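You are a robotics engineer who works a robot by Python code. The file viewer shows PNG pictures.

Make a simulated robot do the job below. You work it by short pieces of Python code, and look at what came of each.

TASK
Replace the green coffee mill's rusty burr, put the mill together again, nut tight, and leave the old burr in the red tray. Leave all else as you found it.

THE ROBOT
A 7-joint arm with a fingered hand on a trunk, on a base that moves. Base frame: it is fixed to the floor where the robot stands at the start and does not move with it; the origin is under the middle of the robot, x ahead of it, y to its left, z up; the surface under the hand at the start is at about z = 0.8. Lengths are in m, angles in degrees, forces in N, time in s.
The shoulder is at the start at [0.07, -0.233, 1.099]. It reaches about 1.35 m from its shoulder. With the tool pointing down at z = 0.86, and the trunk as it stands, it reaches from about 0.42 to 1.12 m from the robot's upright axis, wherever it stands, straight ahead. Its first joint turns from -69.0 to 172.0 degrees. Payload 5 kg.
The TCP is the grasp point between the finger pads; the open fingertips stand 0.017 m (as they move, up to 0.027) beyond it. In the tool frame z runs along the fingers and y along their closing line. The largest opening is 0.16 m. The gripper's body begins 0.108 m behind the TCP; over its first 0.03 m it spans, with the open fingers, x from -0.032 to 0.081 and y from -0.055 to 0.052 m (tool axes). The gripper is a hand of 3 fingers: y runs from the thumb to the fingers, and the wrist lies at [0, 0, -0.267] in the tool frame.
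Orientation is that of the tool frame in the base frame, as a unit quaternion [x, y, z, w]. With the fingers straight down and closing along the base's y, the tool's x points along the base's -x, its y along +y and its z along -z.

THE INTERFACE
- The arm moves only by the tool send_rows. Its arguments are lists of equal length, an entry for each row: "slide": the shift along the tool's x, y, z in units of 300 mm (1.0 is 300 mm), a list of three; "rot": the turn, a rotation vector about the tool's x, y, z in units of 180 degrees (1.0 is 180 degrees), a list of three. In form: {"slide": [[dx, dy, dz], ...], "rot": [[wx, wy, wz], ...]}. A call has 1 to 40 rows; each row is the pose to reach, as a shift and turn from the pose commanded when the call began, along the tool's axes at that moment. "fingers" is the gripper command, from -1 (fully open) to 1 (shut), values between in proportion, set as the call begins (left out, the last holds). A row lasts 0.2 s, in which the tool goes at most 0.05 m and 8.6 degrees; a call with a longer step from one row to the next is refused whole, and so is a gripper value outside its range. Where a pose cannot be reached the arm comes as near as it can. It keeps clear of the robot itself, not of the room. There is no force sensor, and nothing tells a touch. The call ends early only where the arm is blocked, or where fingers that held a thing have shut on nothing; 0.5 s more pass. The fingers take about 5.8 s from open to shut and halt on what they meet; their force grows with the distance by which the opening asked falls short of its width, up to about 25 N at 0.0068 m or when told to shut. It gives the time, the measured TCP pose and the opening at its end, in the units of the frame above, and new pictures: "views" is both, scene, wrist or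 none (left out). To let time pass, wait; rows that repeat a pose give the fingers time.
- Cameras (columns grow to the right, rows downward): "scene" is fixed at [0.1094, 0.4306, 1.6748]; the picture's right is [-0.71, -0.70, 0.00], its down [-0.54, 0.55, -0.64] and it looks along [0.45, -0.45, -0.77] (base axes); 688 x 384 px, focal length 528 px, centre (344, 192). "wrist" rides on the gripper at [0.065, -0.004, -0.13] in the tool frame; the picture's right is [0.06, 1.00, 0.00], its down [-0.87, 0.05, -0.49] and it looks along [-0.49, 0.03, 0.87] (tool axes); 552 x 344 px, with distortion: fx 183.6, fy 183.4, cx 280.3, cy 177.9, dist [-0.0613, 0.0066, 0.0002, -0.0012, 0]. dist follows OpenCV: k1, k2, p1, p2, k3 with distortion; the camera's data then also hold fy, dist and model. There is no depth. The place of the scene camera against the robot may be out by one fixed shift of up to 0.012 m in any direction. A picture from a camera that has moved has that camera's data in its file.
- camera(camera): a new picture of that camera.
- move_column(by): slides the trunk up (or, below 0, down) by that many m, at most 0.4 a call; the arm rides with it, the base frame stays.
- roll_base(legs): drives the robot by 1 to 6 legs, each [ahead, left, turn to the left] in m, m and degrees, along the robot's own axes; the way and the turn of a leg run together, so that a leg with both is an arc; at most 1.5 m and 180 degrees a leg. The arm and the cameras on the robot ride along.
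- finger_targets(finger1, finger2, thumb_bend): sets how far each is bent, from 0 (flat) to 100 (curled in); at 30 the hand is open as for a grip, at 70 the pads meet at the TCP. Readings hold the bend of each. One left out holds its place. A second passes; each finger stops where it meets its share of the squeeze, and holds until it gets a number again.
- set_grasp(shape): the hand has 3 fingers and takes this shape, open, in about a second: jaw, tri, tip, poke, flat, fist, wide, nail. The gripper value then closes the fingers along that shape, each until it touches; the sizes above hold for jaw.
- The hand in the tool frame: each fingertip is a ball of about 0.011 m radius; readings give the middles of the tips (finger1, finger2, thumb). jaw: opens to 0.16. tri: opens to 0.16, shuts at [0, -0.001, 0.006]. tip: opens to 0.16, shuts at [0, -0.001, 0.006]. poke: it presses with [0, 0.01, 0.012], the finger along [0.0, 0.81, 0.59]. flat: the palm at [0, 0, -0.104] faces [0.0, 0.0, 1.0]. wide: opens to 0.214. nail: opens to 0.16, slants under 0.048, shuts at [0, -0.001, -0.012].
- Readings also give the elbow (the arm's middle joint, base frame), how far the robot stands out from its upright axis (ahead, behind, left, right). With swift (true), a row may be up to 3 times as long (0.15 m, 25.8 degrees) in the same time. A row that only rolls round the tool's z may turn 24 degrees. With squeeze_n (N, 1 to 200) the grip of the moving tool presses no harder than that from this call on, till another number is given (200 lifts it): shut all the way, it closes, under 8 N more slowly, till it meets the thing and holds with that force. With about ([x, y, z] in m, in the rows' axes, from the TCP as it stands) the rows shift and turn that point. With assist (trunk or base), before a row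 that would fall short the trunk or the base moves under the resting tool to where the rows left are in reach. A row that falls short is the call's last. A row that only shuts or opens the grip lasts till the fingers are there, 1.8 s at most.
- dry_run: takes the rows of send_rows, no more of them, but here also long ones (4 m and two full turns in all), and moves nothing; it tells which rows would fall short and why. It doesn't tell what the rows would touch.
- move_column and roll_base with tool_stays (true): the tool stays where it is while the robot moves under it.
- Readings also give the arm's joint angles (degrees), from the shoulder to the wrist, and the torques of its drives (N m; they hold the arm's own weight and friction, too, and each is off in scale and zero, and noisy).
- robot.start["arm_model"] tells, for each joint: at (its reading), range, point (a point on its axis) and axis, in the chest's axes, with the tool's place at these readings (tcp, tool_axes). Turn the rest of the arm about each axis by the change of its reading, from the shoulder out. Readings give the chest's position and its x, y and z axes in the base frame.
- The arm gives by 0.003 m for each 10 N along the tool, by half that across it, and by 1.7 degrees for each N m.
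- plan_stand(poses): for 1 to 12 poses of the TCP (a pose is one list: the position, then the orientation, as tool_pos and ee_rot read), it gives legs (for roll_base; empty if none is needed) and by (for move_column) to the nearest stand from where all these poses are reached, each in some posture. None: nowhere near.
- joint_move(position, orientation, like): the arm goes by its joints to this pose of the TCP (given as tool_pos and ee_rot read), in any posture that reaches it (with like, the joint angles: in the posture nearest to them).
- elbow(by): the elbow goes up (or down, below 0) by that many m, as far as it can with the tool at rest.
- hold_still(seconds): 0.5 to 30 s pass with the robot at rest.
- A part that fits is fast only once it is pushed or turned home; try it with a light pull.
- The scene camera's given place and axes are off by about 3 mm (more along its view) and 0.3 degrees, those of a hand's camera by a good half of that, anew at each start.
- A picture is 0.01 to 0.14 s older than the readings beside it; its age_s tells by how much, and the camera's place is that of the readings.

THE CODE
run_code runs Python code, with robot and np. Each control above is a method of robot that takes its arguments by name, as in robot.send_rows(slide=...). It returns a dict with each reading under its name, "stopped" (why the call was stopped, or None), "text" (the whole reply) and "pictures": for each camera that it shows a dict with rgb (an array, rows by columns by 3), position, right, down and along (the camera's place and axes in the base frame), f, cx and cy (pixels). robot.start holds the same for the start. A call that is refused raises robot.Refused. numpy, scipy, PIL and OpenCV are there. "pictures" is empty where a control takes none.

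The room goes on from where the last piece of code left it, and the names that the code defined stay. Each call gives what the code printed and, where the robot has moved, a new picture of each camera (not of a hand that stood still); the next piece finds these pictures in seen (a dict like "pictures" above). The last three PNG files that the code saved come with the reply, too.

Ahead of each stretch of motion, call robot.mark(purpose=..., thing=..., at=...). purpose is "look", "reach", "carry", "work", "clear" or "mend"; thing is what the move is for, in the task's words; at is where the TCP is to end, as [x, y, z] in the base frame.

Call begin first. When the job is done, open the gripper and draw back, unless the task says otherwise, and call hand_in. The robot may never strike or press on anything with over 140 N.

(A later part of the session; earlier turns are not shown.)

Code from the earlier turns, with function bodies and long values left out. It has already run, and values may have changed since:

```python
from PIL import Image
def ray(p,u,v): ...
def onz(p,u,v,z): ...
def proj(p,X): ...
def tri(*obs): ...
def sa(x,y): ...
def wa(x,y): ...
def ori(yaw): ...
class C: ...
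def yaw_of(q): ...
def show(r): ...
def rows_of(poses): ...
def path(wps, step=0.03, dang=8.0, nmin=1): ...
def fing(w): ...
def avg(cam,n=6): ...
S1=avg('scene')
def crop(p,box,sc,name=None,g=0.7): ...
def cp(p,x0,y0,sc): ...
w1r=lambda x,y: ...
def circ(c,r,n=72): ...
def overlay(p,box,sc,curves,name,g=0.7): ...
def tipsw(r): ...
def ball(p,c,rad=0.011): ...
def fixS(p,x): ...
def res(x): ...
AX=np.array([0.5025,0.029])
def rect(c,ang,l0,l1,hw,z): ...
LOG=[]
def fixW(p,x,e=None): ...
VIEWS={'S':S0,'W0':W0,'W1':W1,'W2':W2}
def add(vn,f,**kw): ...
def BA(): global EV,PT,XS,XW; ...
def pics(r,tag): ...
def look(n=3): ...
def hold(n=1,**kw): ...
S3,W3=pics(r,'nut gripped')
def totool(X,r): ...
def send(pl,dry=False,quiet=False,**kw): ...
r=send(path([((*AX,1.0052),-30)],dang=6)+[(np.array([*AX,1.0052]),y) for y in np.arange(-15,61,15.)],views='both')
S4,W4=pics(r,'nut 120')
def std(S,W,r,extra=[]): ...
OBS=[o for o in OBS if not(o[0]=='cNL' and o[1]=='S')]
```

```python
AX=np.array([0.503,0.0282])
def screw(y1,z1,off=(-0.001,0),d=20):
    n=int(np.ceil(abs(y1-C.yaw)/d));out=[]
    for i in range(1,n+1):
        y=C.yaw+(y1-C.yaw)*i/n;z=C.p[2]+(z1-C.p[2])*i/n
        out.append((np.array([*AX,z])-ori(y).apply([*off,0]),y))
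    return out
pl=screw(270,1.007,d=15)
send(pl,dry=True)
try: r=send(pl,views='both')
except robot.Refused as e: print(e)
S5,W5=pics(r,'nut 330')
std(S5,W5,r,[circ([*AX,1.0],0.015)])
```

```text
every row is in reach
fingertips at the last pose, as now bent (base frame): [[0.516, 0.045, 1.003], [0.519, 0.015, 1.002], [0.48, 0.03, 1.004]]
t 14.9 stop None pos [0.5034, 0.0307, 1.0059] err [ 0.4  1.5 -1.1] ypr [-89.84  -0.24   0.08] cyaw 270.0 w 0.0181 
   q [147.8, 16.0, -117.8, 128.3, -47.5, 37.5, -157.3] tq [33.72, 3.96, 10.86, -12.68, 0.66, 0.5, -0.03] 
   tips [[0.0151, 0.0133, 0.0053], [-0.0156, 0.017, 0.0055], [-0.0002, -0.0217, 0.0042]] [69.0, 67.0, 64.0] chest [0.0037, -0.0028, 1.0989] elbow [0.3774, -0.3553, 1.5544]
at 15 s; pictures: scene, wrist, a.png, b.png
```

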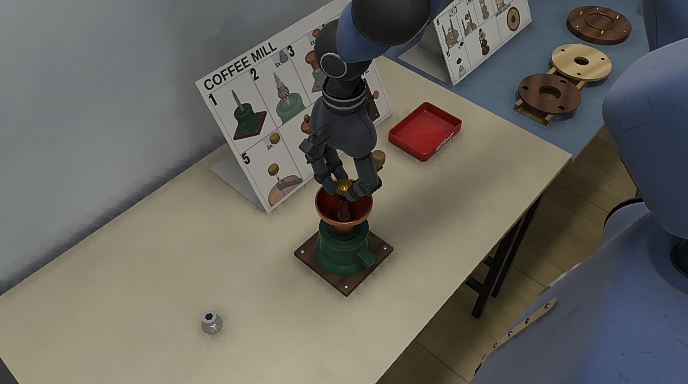

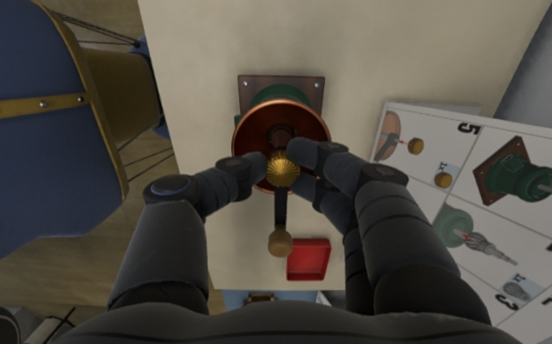

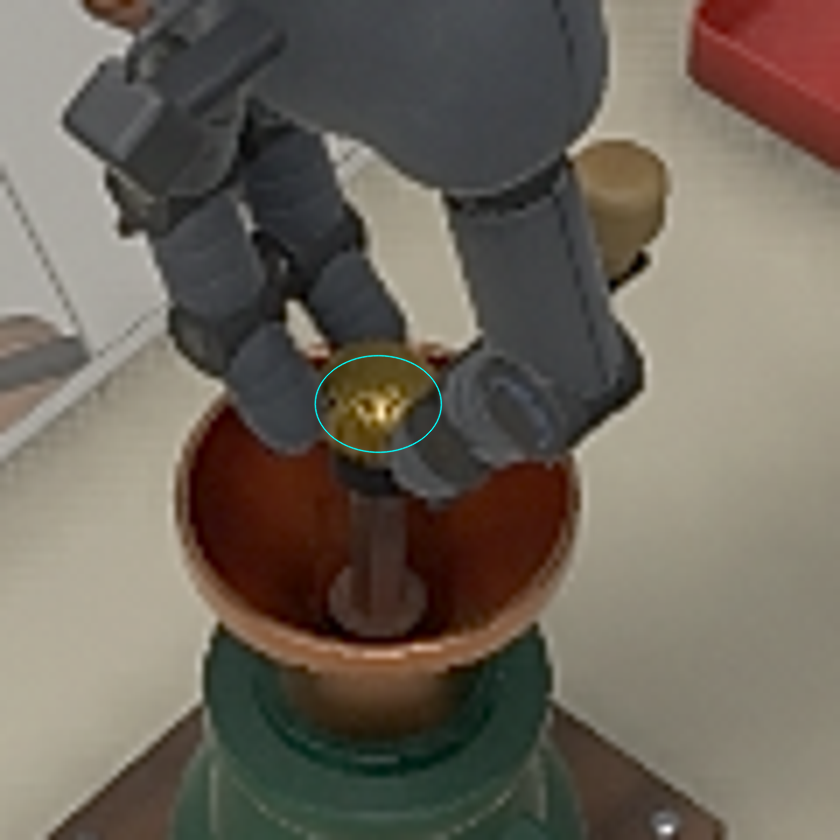

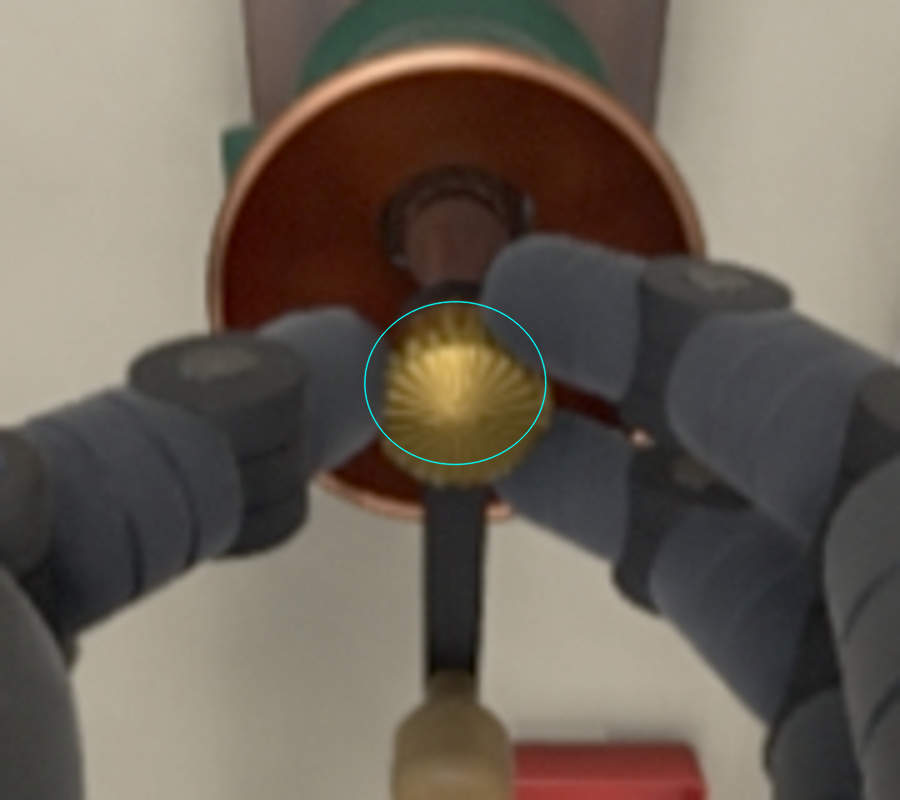

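```python
S5,W5=look()
def side(ps,box,sc,name,g=0.6): Image.fromarray(np.hstack([np.array(crop(p,box,sc,g=g)) for p in ps])).save(name)
side([S1,S3,S5],(326,170,362,215),14,'a.png')
side([W3,W4,W5],(255,130,310,200),9,'b.png')
```

```text
at 15 s; pictures: a.png, b.png
```

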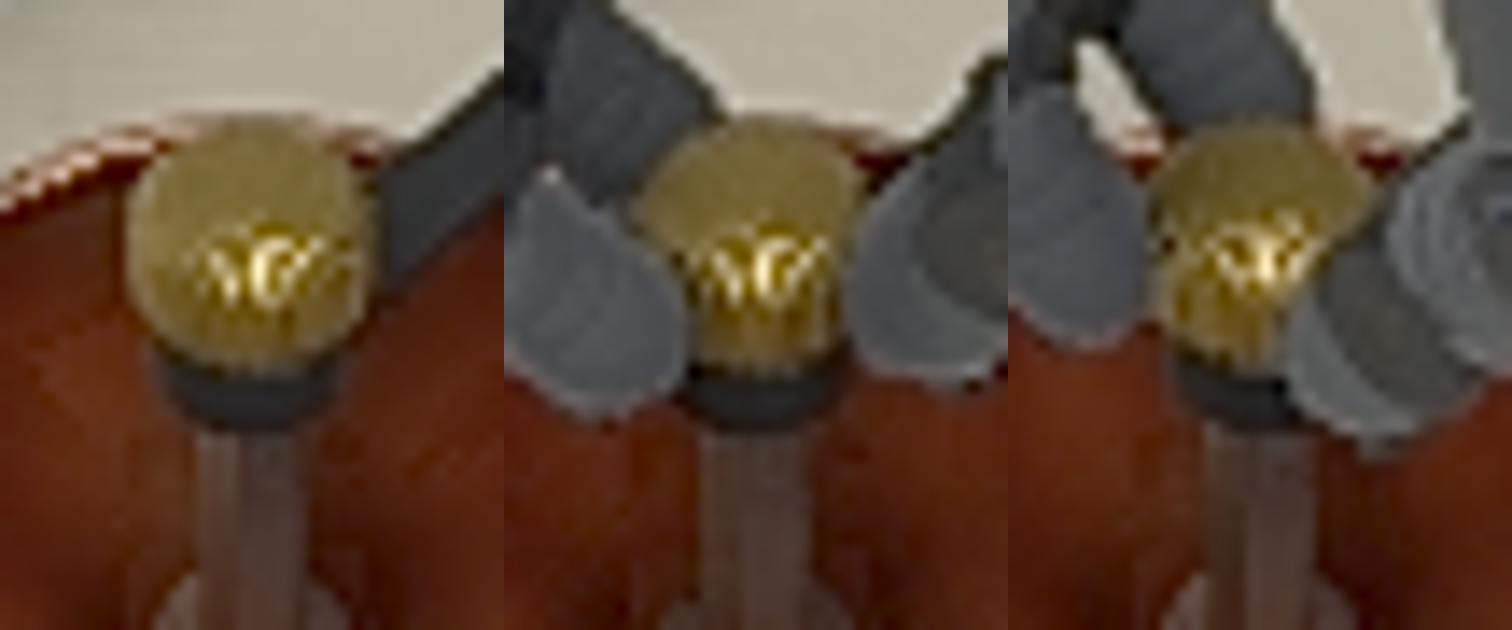

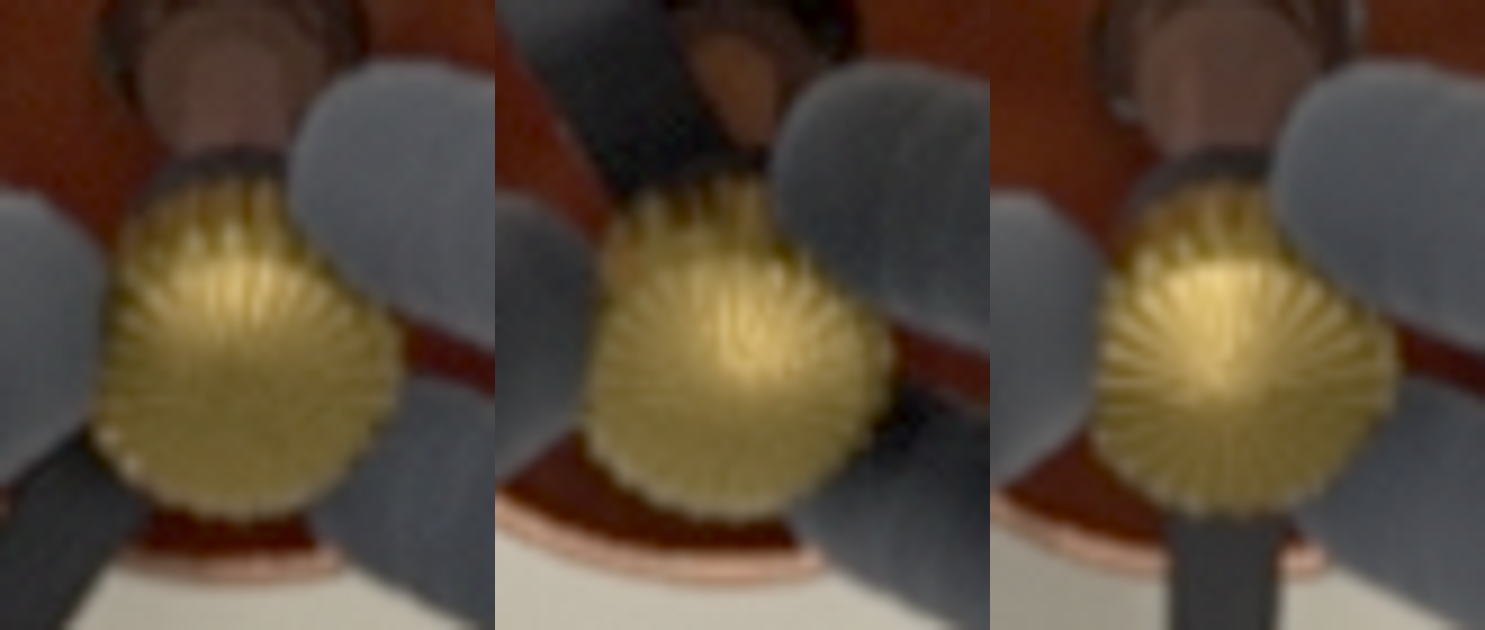

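```python
VIEWS['W5']=avg('wrist',3)
r=send(path([(C.p+[0,0,0.004],None)],step=0.002),views='both')
S6,W6=pics(r,'pull')
side([S1,S5,S6],(326,165,362,215),14,'a.png')
side([W5,W6],(235,90,330,200),7,'b.png')
```

```text
t 15.6 stop None pos [0.5038, 0.0309, 1.0082] err [ 0.8  1.7 -2.8] ypr [-90.08  -0.08   0.08] cyaw 270.0 w 0.0171 
   q [147.9, 16.2, -117.7, 128.3, -47.6, 37.6, -157.1] tq [37.18, 5.95, 11.18, -14.72, -0.4, 0.08, 0.01] 
   tips [[0.0151, 0.0133, 0.0053], [-0.0156, 0.017, 0.0055], [-0.0002, -0.0217, 0.0042]] [69.0, 67.0, 64.0] chest [0.0041, -0.0026, 1.0987] elbow [0.3767, -0.3567, 1.5561]
at 16 s; pictures: scene, wrist, a.png, b.png
```

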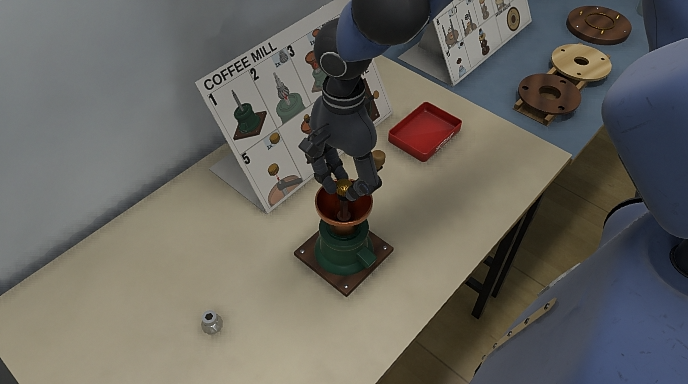

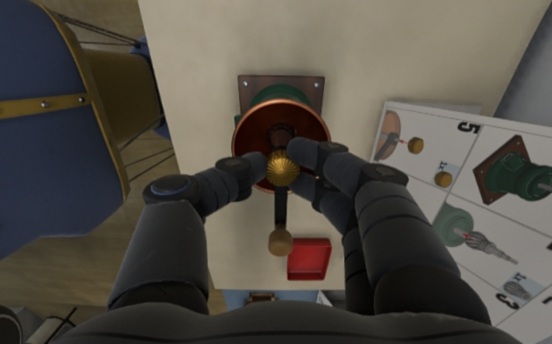

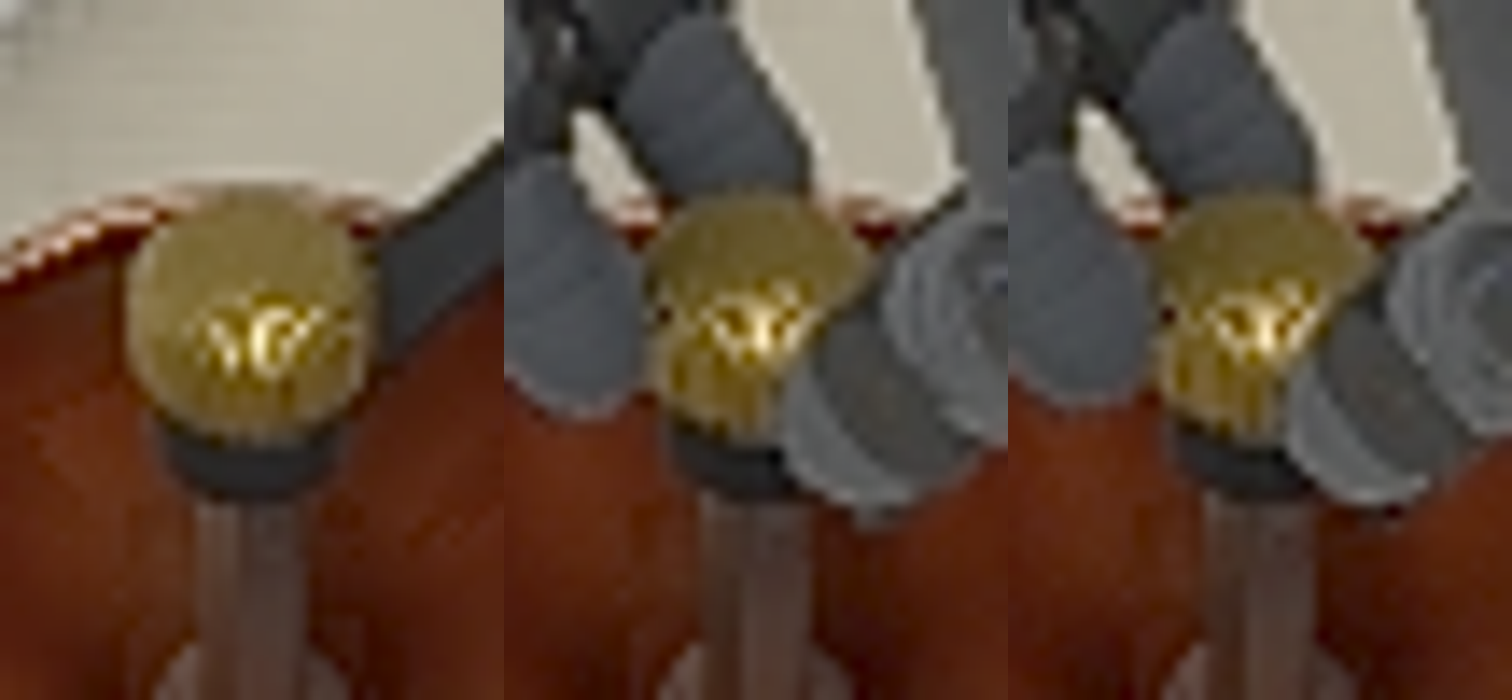

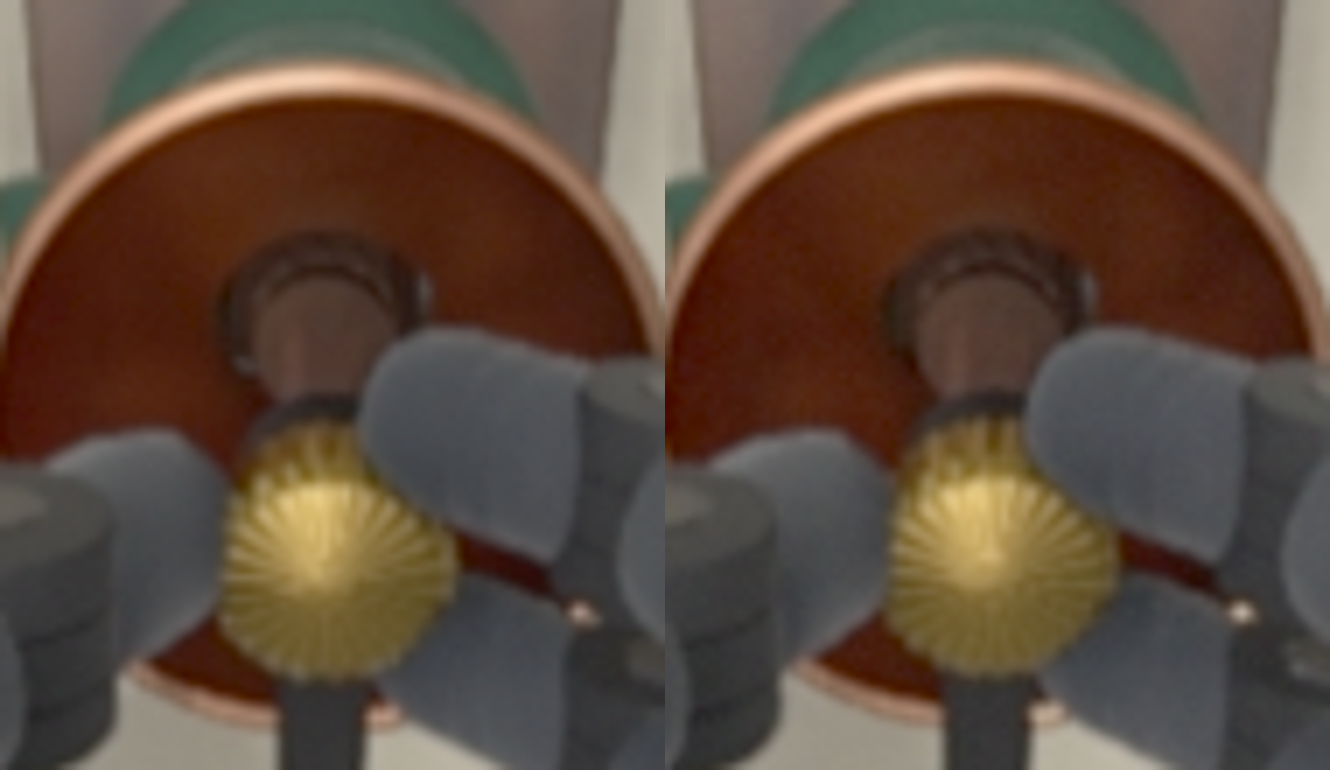

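```python
robot.mark(purpose="work",thing="the mill's nut (unscrew)",at=[0.503,0.028,1.009])
r=send([(np.array([*AX,1.0075]),C.yaw)]*3,fingers=fing(0.040))
r=send(screw(-54,1.0058,off=(0,0),d=23))
r=hold(1,fingers=1.0,views='both');S7,W7=pics(r,'regrip')
r=send(screw(110,1.008,off=(-0.0005,0),d=17),views='both');S8,W8=pics(r,'2nd half')
side([S1,S7,S8],(326,165,362,215),14,'a.png')
side([W7,W8],(235,90,330,200),7,'b.png')
```

```text
t 16.7 stop None pos [0.5022, 0.029, 1.0081] err [-0.8  0.8  0.6] ypr [-90.16  -0.08   0.08] cyaw 270.0 w 0.0409 
   q [147.8, 16.3, -117.7, 128.3, -47.7, 37.7, -157.2] tq [30.92, 1.57, 8.63, -11.27, 0.24, 0.19, 0.05] 
   tips [[0.0154, 0.0314, 0.0062], [-0.015, 0.0299, 0.0069], [0.0001, -0.0316, 0.0043]] [59.0, 60.0, 60.0] chest [0.0034, -0.003, 1.099] elbow [0.3766, -0.3586, 1.5552]
t 20.3 stop None pos [0.5029, 0.0279, 1.0068] err [-0.1 -0.3  1. ] ypr [-54.1   -0.15   0.05] cyaw -54.0 w 0.0401 
   q [133.2, 20.7, -100.5, 127.7, -68.3, 34.5, 164.0] tq [36.02, 0.25, 11.5, -9.93, 0.37, 0.12, 0.02] 
   tips [[0.0151, 0.0307, 0.0061], [-0.0155, 0.0311, 0.0063], [0.0001, -0.0316, 0.0043]] [60.0, 60.0, 60.0] chest [0.0039, -0.0032, 1.0984] elbow [0.4677, -0.3963, 1.462]
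t 22.3 stop None pos [0.5013, 0.0287, 1.0065] err [-1.7  0.5  0.7] ypr [-53.85  -0.15   0.05] cyaw -54.0 w 0.0188 
   q [133.2, 20.7, -100.5, 127.7, -68.2, 34.4, 163.8] tq [37.18, 0.4, 12.09, -10.28, 0.08, -0.07, 0.0] 
   tips [[0.0147, 0.015, 0.0059], [-0.0159, 0.0185, 0.0063], [0.0001, -0.0224, 0.0034]] [68.0, 67.0, 64.0] chest [0.0042, -0.0031, 1.098] elbow [0.4677, -0.3963, 1.462]
t 24.7 stop None pos [0.505, 0.0286, 1.0069] err [ 1.8  0.9 -1.1] ypr [110.36   0.07  -0.09] cyaw 110.0 w 0.018 
   q [139.8, 19.3, -108.3, 127.8, -59.5, 36.2, 0.4] tq [36.71, 0.57, 14.19, -10.27, 1.92, 1.03, 0.0] 
   tips [[0.0145, 0.0137, 0.0057], [-0.0154, 0.0174, 0.005], [0.0001, -0.0224, 0.0034]] [69.0, 67.0, 64.0] chest [0.005, -0.0027, 1.0983] elbow [0.4296, -0.3875, 1.5043]
at 25 s; pictures: scene, wrist, a.png, b.png
```

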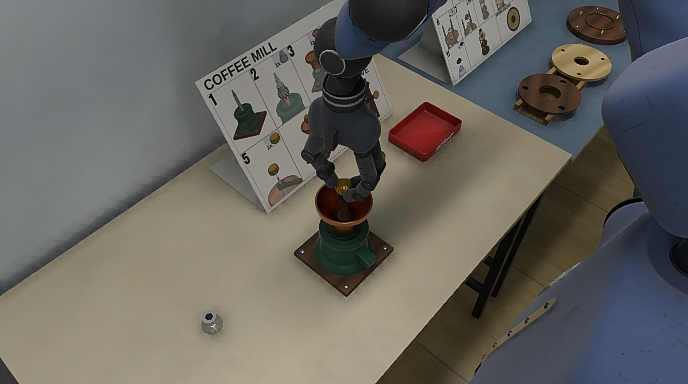

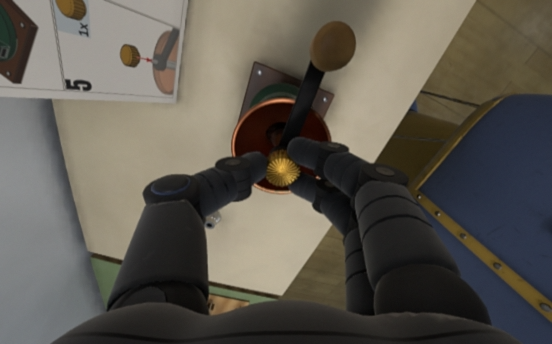

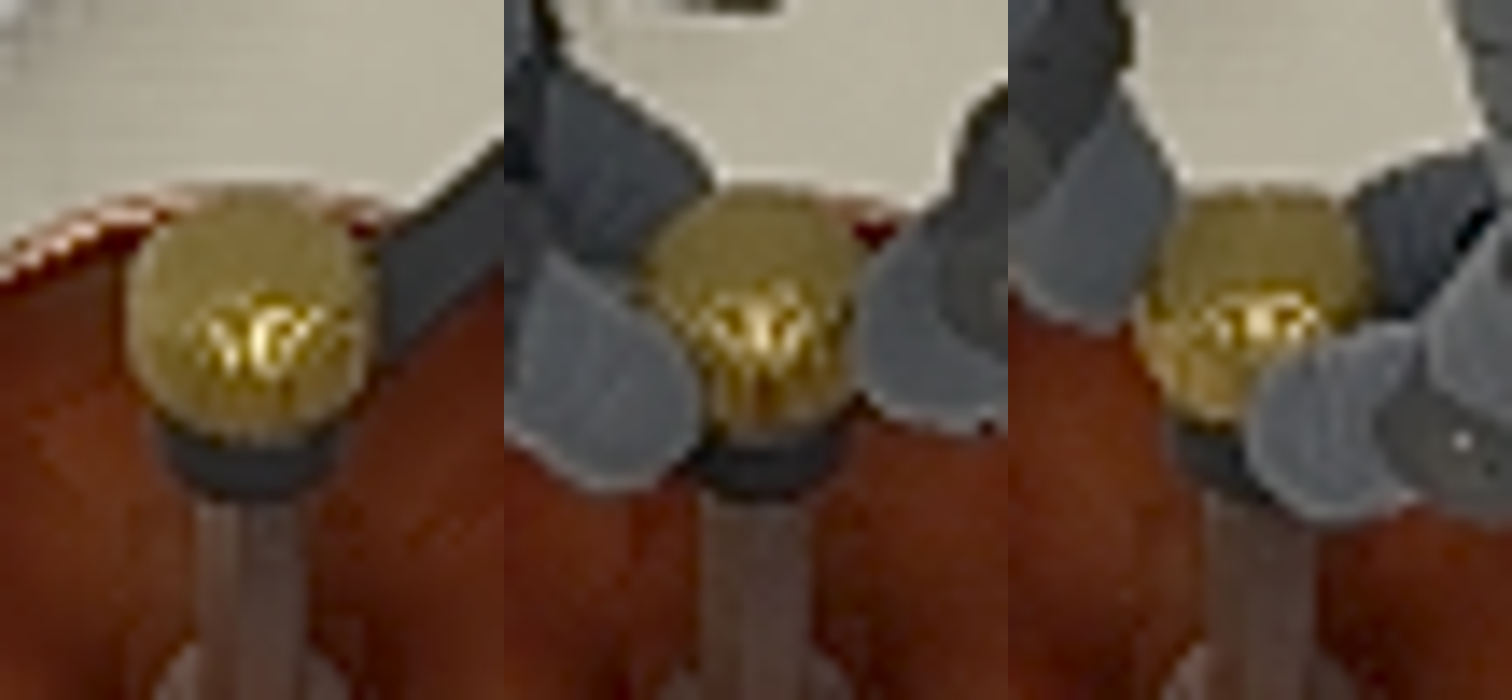

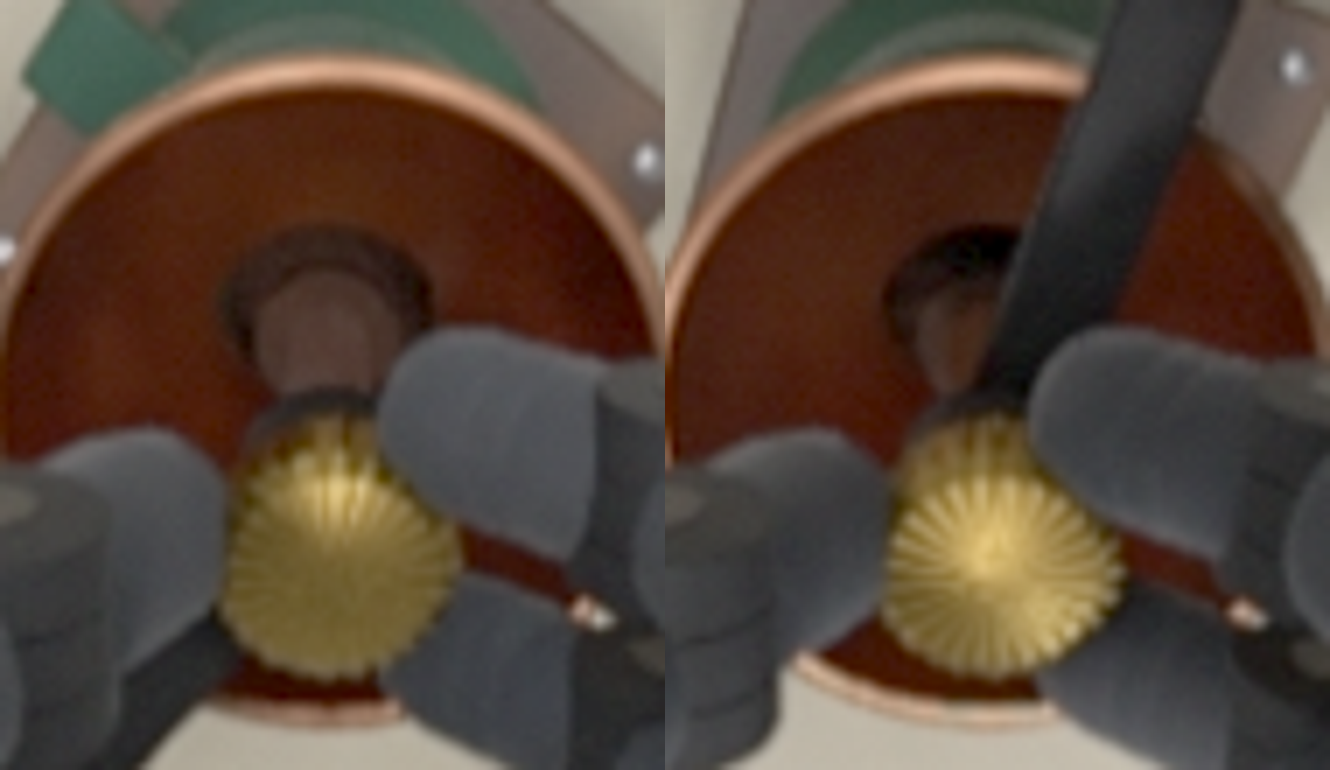

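```python
VIEWS['W8']=avg('wrist',3)
r=send(screw(274,1.0115,off=(0,0.0008),d=16),views='both');S9,W9=pics(r,'2nd end')
side([S1,S6,S9],(326,165,362,215),14,'a.png')
side([W6,W9],(235,90,330,200),7,'b.png')
```

```text
t 27.4 stop None pos [0.5016, 0.0303, 1.0075] err [-0.6  2.2 -4. ] ypr [-85.7   -0.07   0.25] cyaw 274.0 w 0.0167 
   q [148.2, 16.4, -118.0, 128.5, -47.1, 37.8, -161.4] tq [36.07, 5.83, 9.94, -13.14, -1.11, 0.86, 0.02] 
   tips [[0.0142, 0.0144, 0.0071], [-0.015, 0.0171, 0.0063], [0.0005, -0.0208, 0.0039]] [68.0, 67.0, 65.0] chest [0.0037, -0.0017, 1.0982] elbow [0.3723, -0.357, 1.5572]
at 27 s; pictures: scene, wrist, a.png, b.png
```

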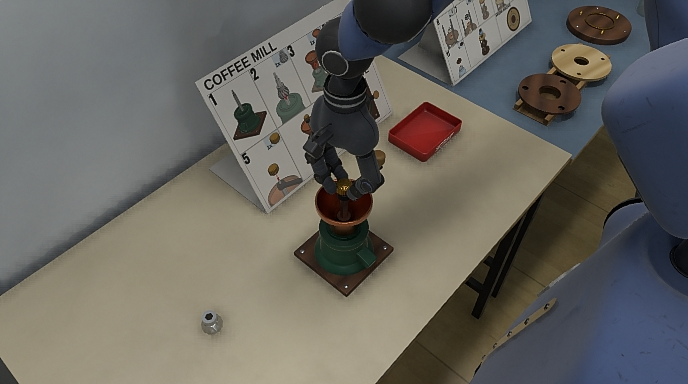

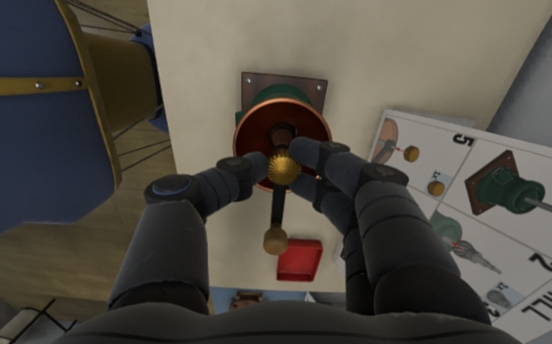

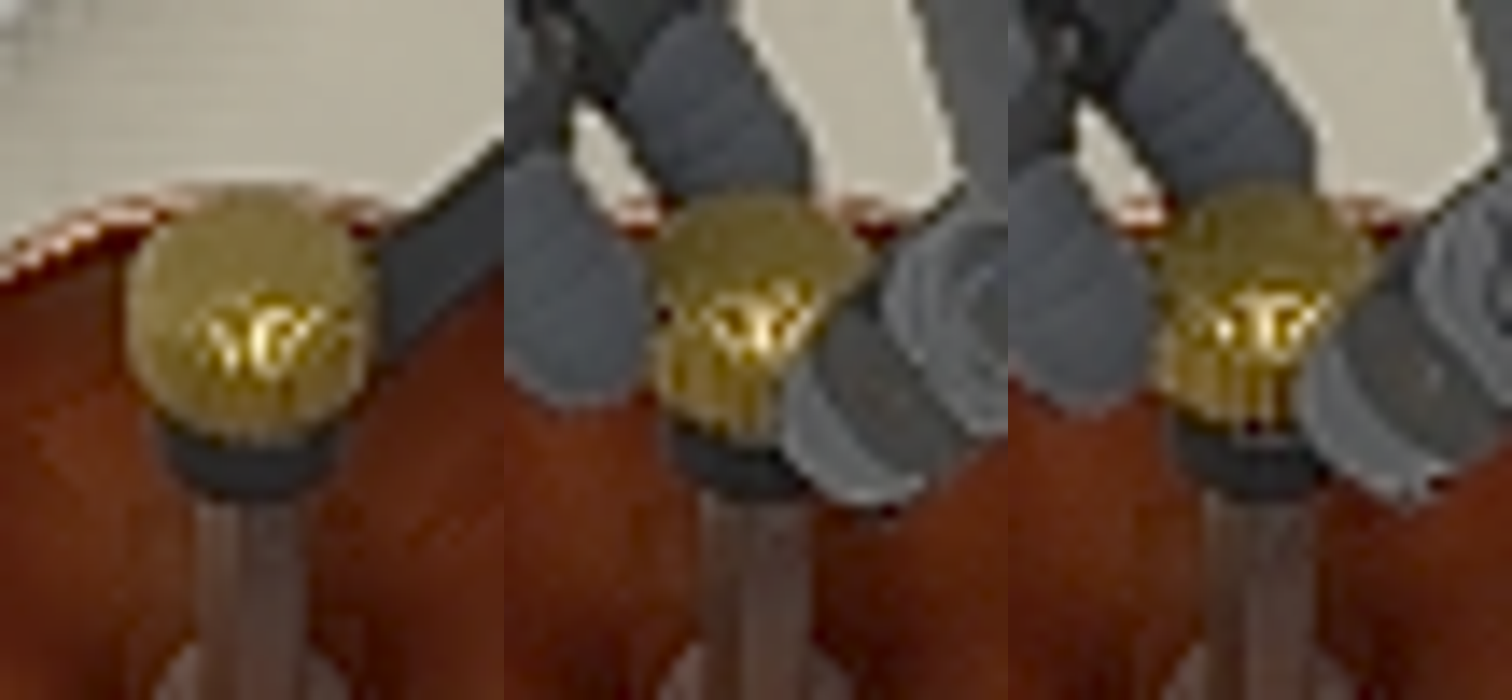

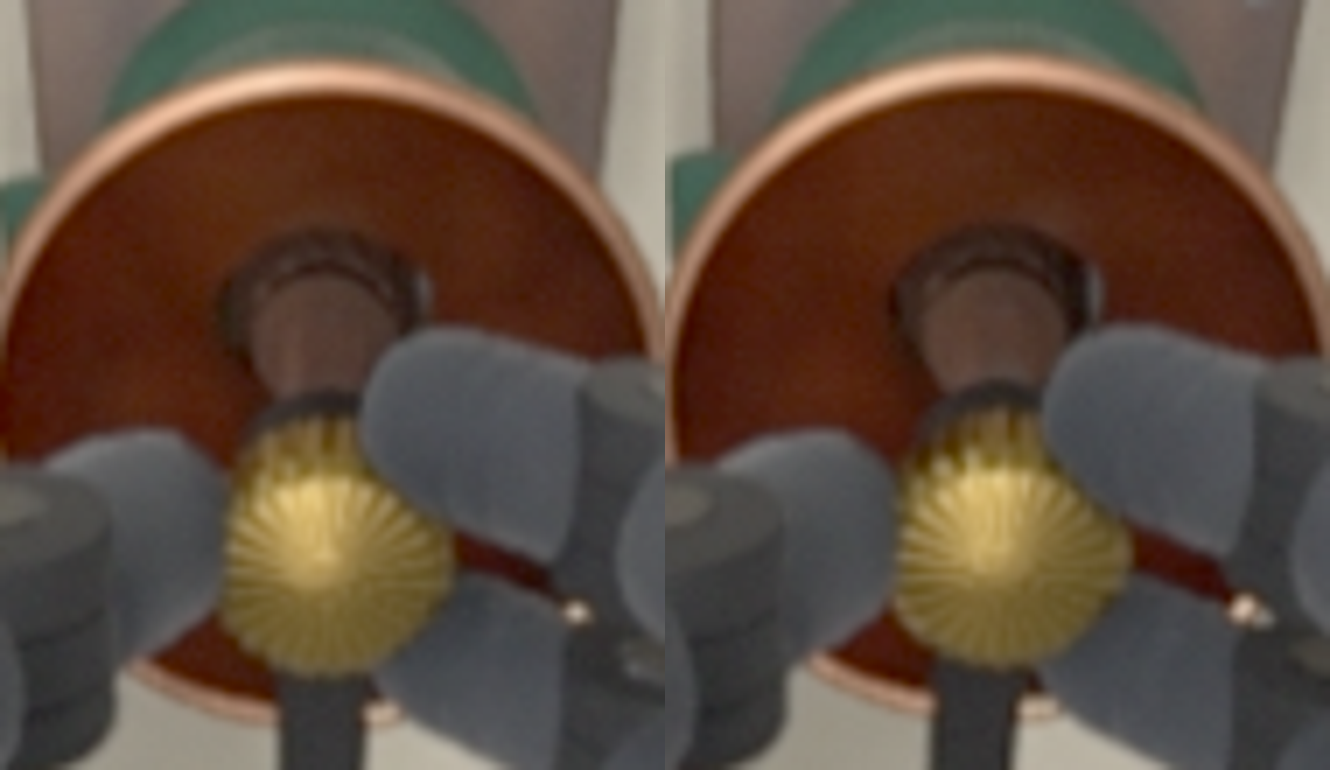

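```python
r=send([(np.array([*AX,1.008]),C.yaw)]*3,fingers=fing(0.040),quiet=True)
r=send(screw(-54,1.0065,off=(0,0),d=23),quiet=True)
r=hold(1,fingers=1.0,views='both');S7,W7=pics(r,'regrip2')
r=send(screw(110,1.0105,off=(0,0.0008),d=17),views='both');S10,W10=pics(r,'3rd half')
side([S1,S8,S10],(326,165,362,215),14,'a.png')
side([W8,W10],(235,90,330,200),7,'b.png')
```

```text
t 34.2 stop None pos [0.5018, 0.0293, 1.0061] err [-1.2  1.1 -0.4] ypr [-54.    -0.26  -0.  ] cyaw -54.0 w 0.0182 
   q [133.3, 20.7, -100.7, 127.7, -68.1, 34.4, 163.9] tq [37.36, 0.63, 11.72, -9.63, -0.02, 0.27, -0.02] 
   tips [[0.0145, 0.0144, 0.0058], [-0.0148, 0.0157, 0.0061], [-0.0007, -0.0227, 0.0042]] [68.0, 67.0, 64.0] chest [0.0038, -0.0016, 1.0995] elbow [0.4663, -0.3947, 1.4622]
t 36.7 stop None pos [0.5049, 0.0281, 1.0087] err [ 1.1 -0.4 -1.8] ypr [110.2   -0.07   0.09] cyaw 110.0 w 0.0165 
   q [140.3, 19.3, -108.6, 127.9, -58.9, 36.3, 0.6] tq [37.62, 0.38, 15.48, -12.34, 1.88, 0.89, 0.05] 
   tips [[0.0145, 0.0144, 0.0058], [-0.0148, 0.0157, 0.0061], [0.0003, -0.0227, 0.0038]] [68.0, 67.0, 64.0] chest [0.0043, -0.0031, 1.0981] elbow [0.4249, -0.3825, 1.51]
at 37 s; pictures: scene, wrist, a.png, b.png
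```

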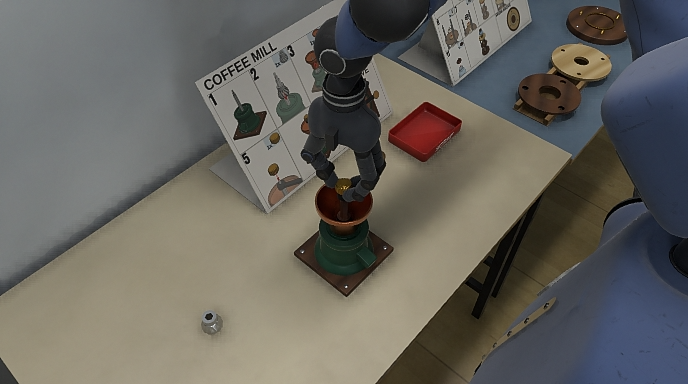

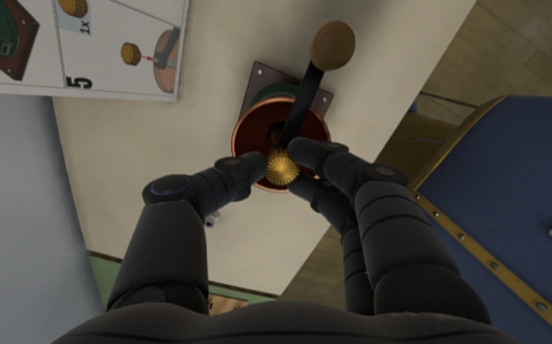

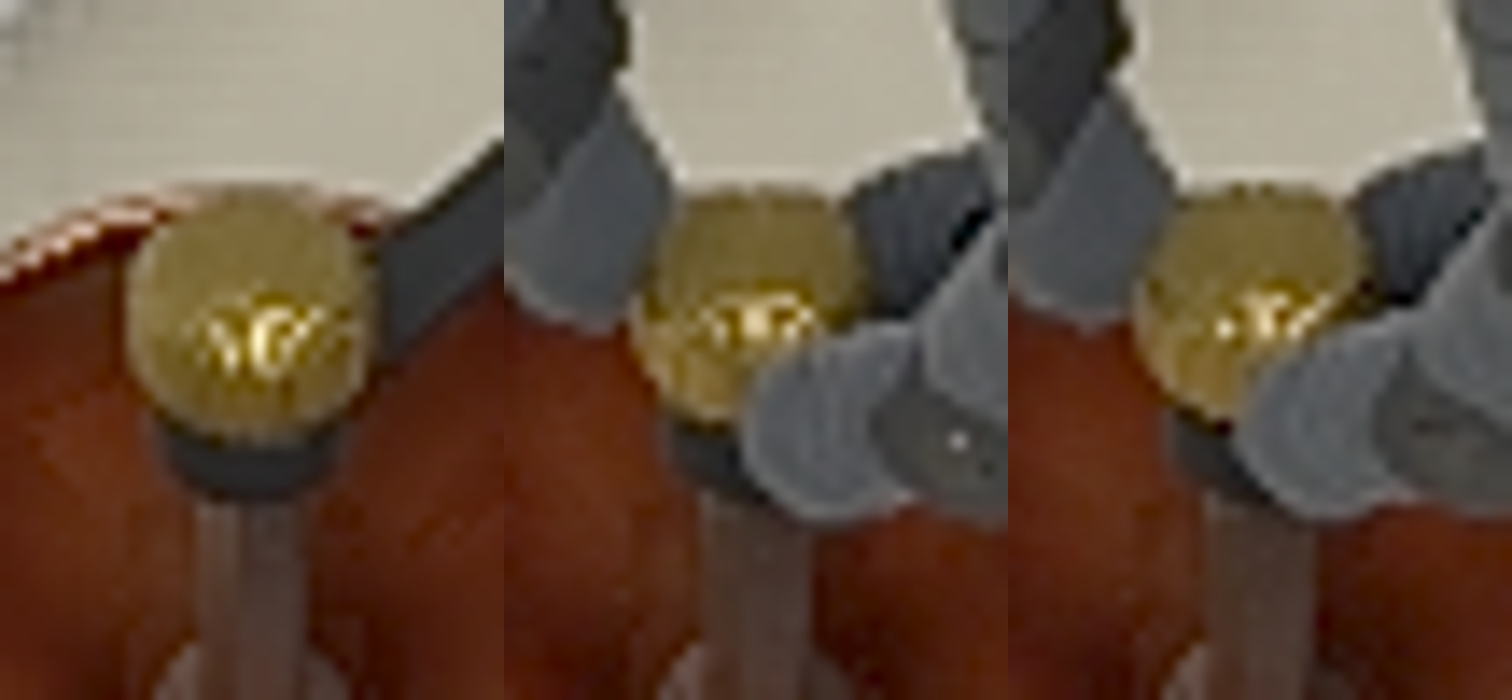

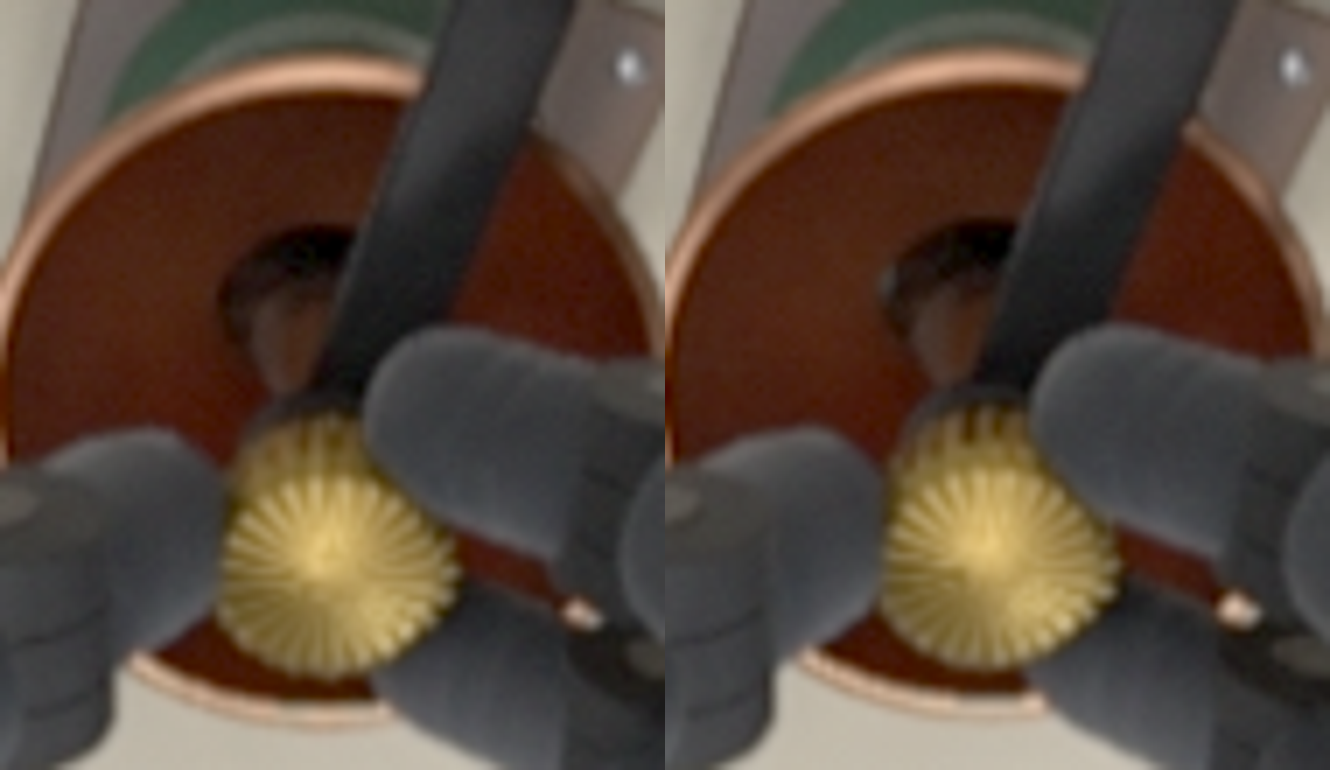

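```python
AX=np.array([0.5033,0.0289]);NOFF=(-0.0012,0.0012)
r=send(screw(274,1.0125,off=NOFF,d=16),views='both');S11,W11=pics(r,'3rd end')
side([S1,S9,S11],(326,165,362,215),14,'a.png')
side([W9,W11],(235,90,330,200),7,'b.png')
```

```text
t 39.5 stop None pos [0.5031, 0.0291, 1.0091] err [ 1.1 -0.9 -3.4] ypr [-85.7   -0.16   0.17] cyaw 274.0 w 0.0158 
   q [148.5, 16.0, -118.1, 128.4, -47.0, 37.8, -161.2] tq [36.91, 4.31, 12.51, -14.41, 0.67, 0.27, 0.05] 
   tips [[0.0146, 0.0151, 0.0058], [-0.0152, 0.0174, 0.0075], [0.0002, -0.0211, 0.0036]] [68.0, 67.0, 65.0] chest [0.0034, -0.0024, 1.0993] elbow [0.373, -0.3564, 1.5597]
at 40 s; pictures: scene, wrist, a.png, b.png
```

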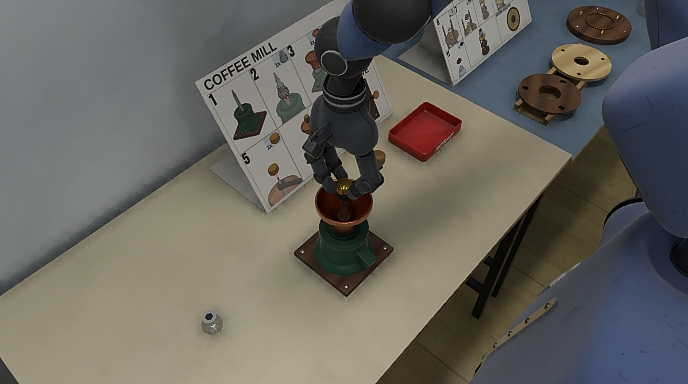

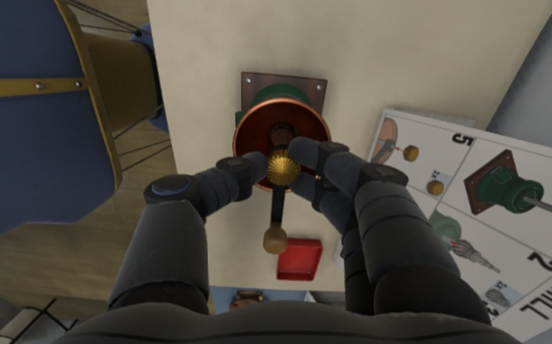

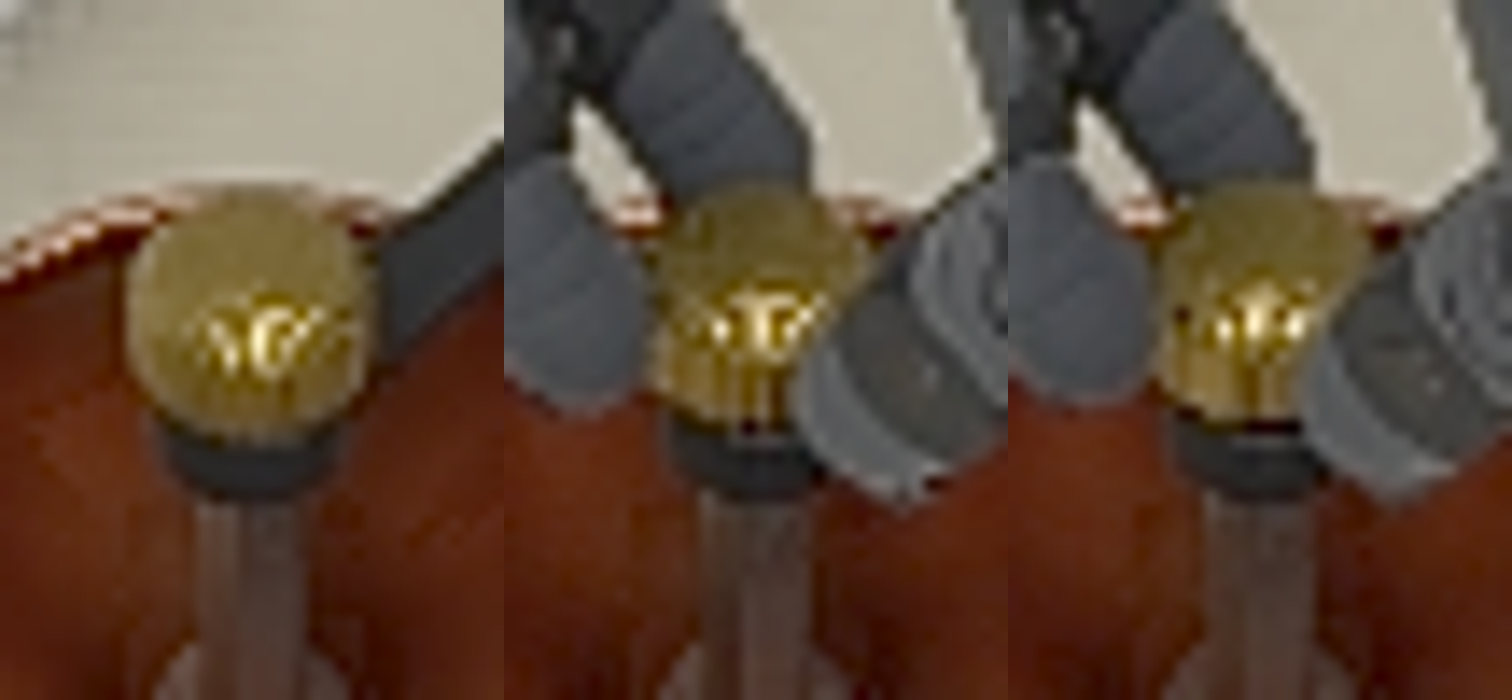

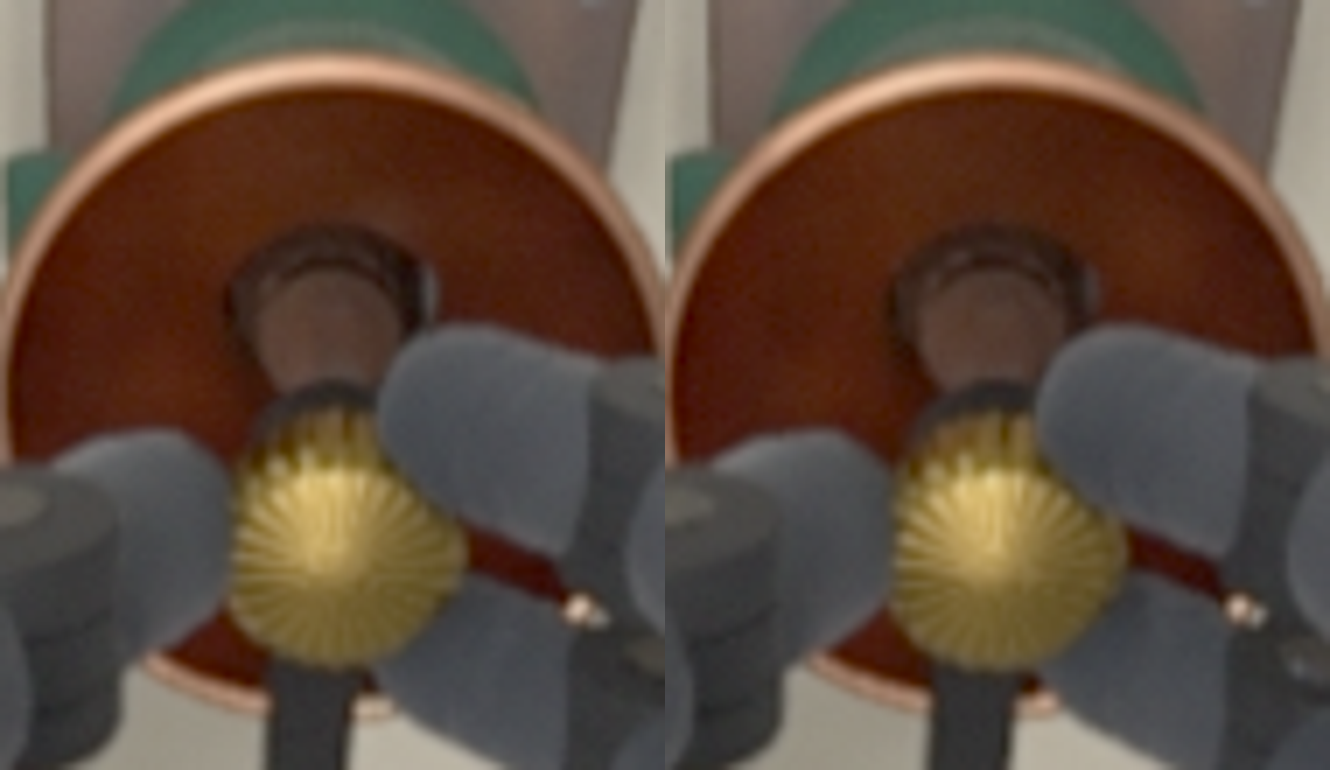

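```python
r=send([(np.array([*C.p[:2],1.009]),C.yaw)]*3,fingers=fing(0.040),quiet=True)
r=send(screw(-54,1.0075,off=NOFF,d=23),quiet=True)
r=hold(1,fingers=1.0,views='both');S7,W7=pics(r,'regrip3')
r=send(screw(110,1.012,off=NOFF,d=17),views='both');S12,W12=pics(r,'4th half')
side([S1,S10,S12],(326,165,362,215),14,'a.png')
side([W10,W12],(235,90,330,200),7,'b.png')
```

```text
t 46.2 stop None pos [0.5013, 0.03, 1.008] err [-0.3  0.8  0.5] ypr [-53.75  -0.05   0.1 ] cyaw -54.0 w 0.0193 
   q [133.4, 20.7, -100.4, 127.6, -68.1, 34.8, 163.8] tq [36.86, 0.54, 11.66, -10.22, -0.05, -0.1, 0.01] 
   tips [[0.0159, 0.0136, 0.0057], [-0.0154, 0.0186, 0.0066], [-0.0008, -0.0227, 0.0039]] [69.0, 66.0, 64.0] chest [0.0044, -0.003, 1.098] elbow [0.4672, -0.3937, 1.4633]
t 48.6 stop None pos [0.5054, 0.0271, 1.0102] err [ 0.6 -1.1 -1.8] ypr [110.11   0.09   0.07] cyaw 110.0 w 0.0184 
   q [140.4, 19.3, -109.0, 127.6, -58.9, 36.6, 0.4] tq [38.92, 1.02, 16.27, -14.58, 2.45, -0.22, -0.02] 
   tips [[0.0154, 0.0132, 0.0057], [-0.0152, 0.0181, 0.0052], [-0.0004, -0.0208, 0.004]] [69.0, 66.0, 64.0] chest [0.005, -0.0028, 1.0992] elbow [0.4262, -0.3817, 1.5125]
at 49 s; pictures: scene, wrist, a.png, b.png
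```

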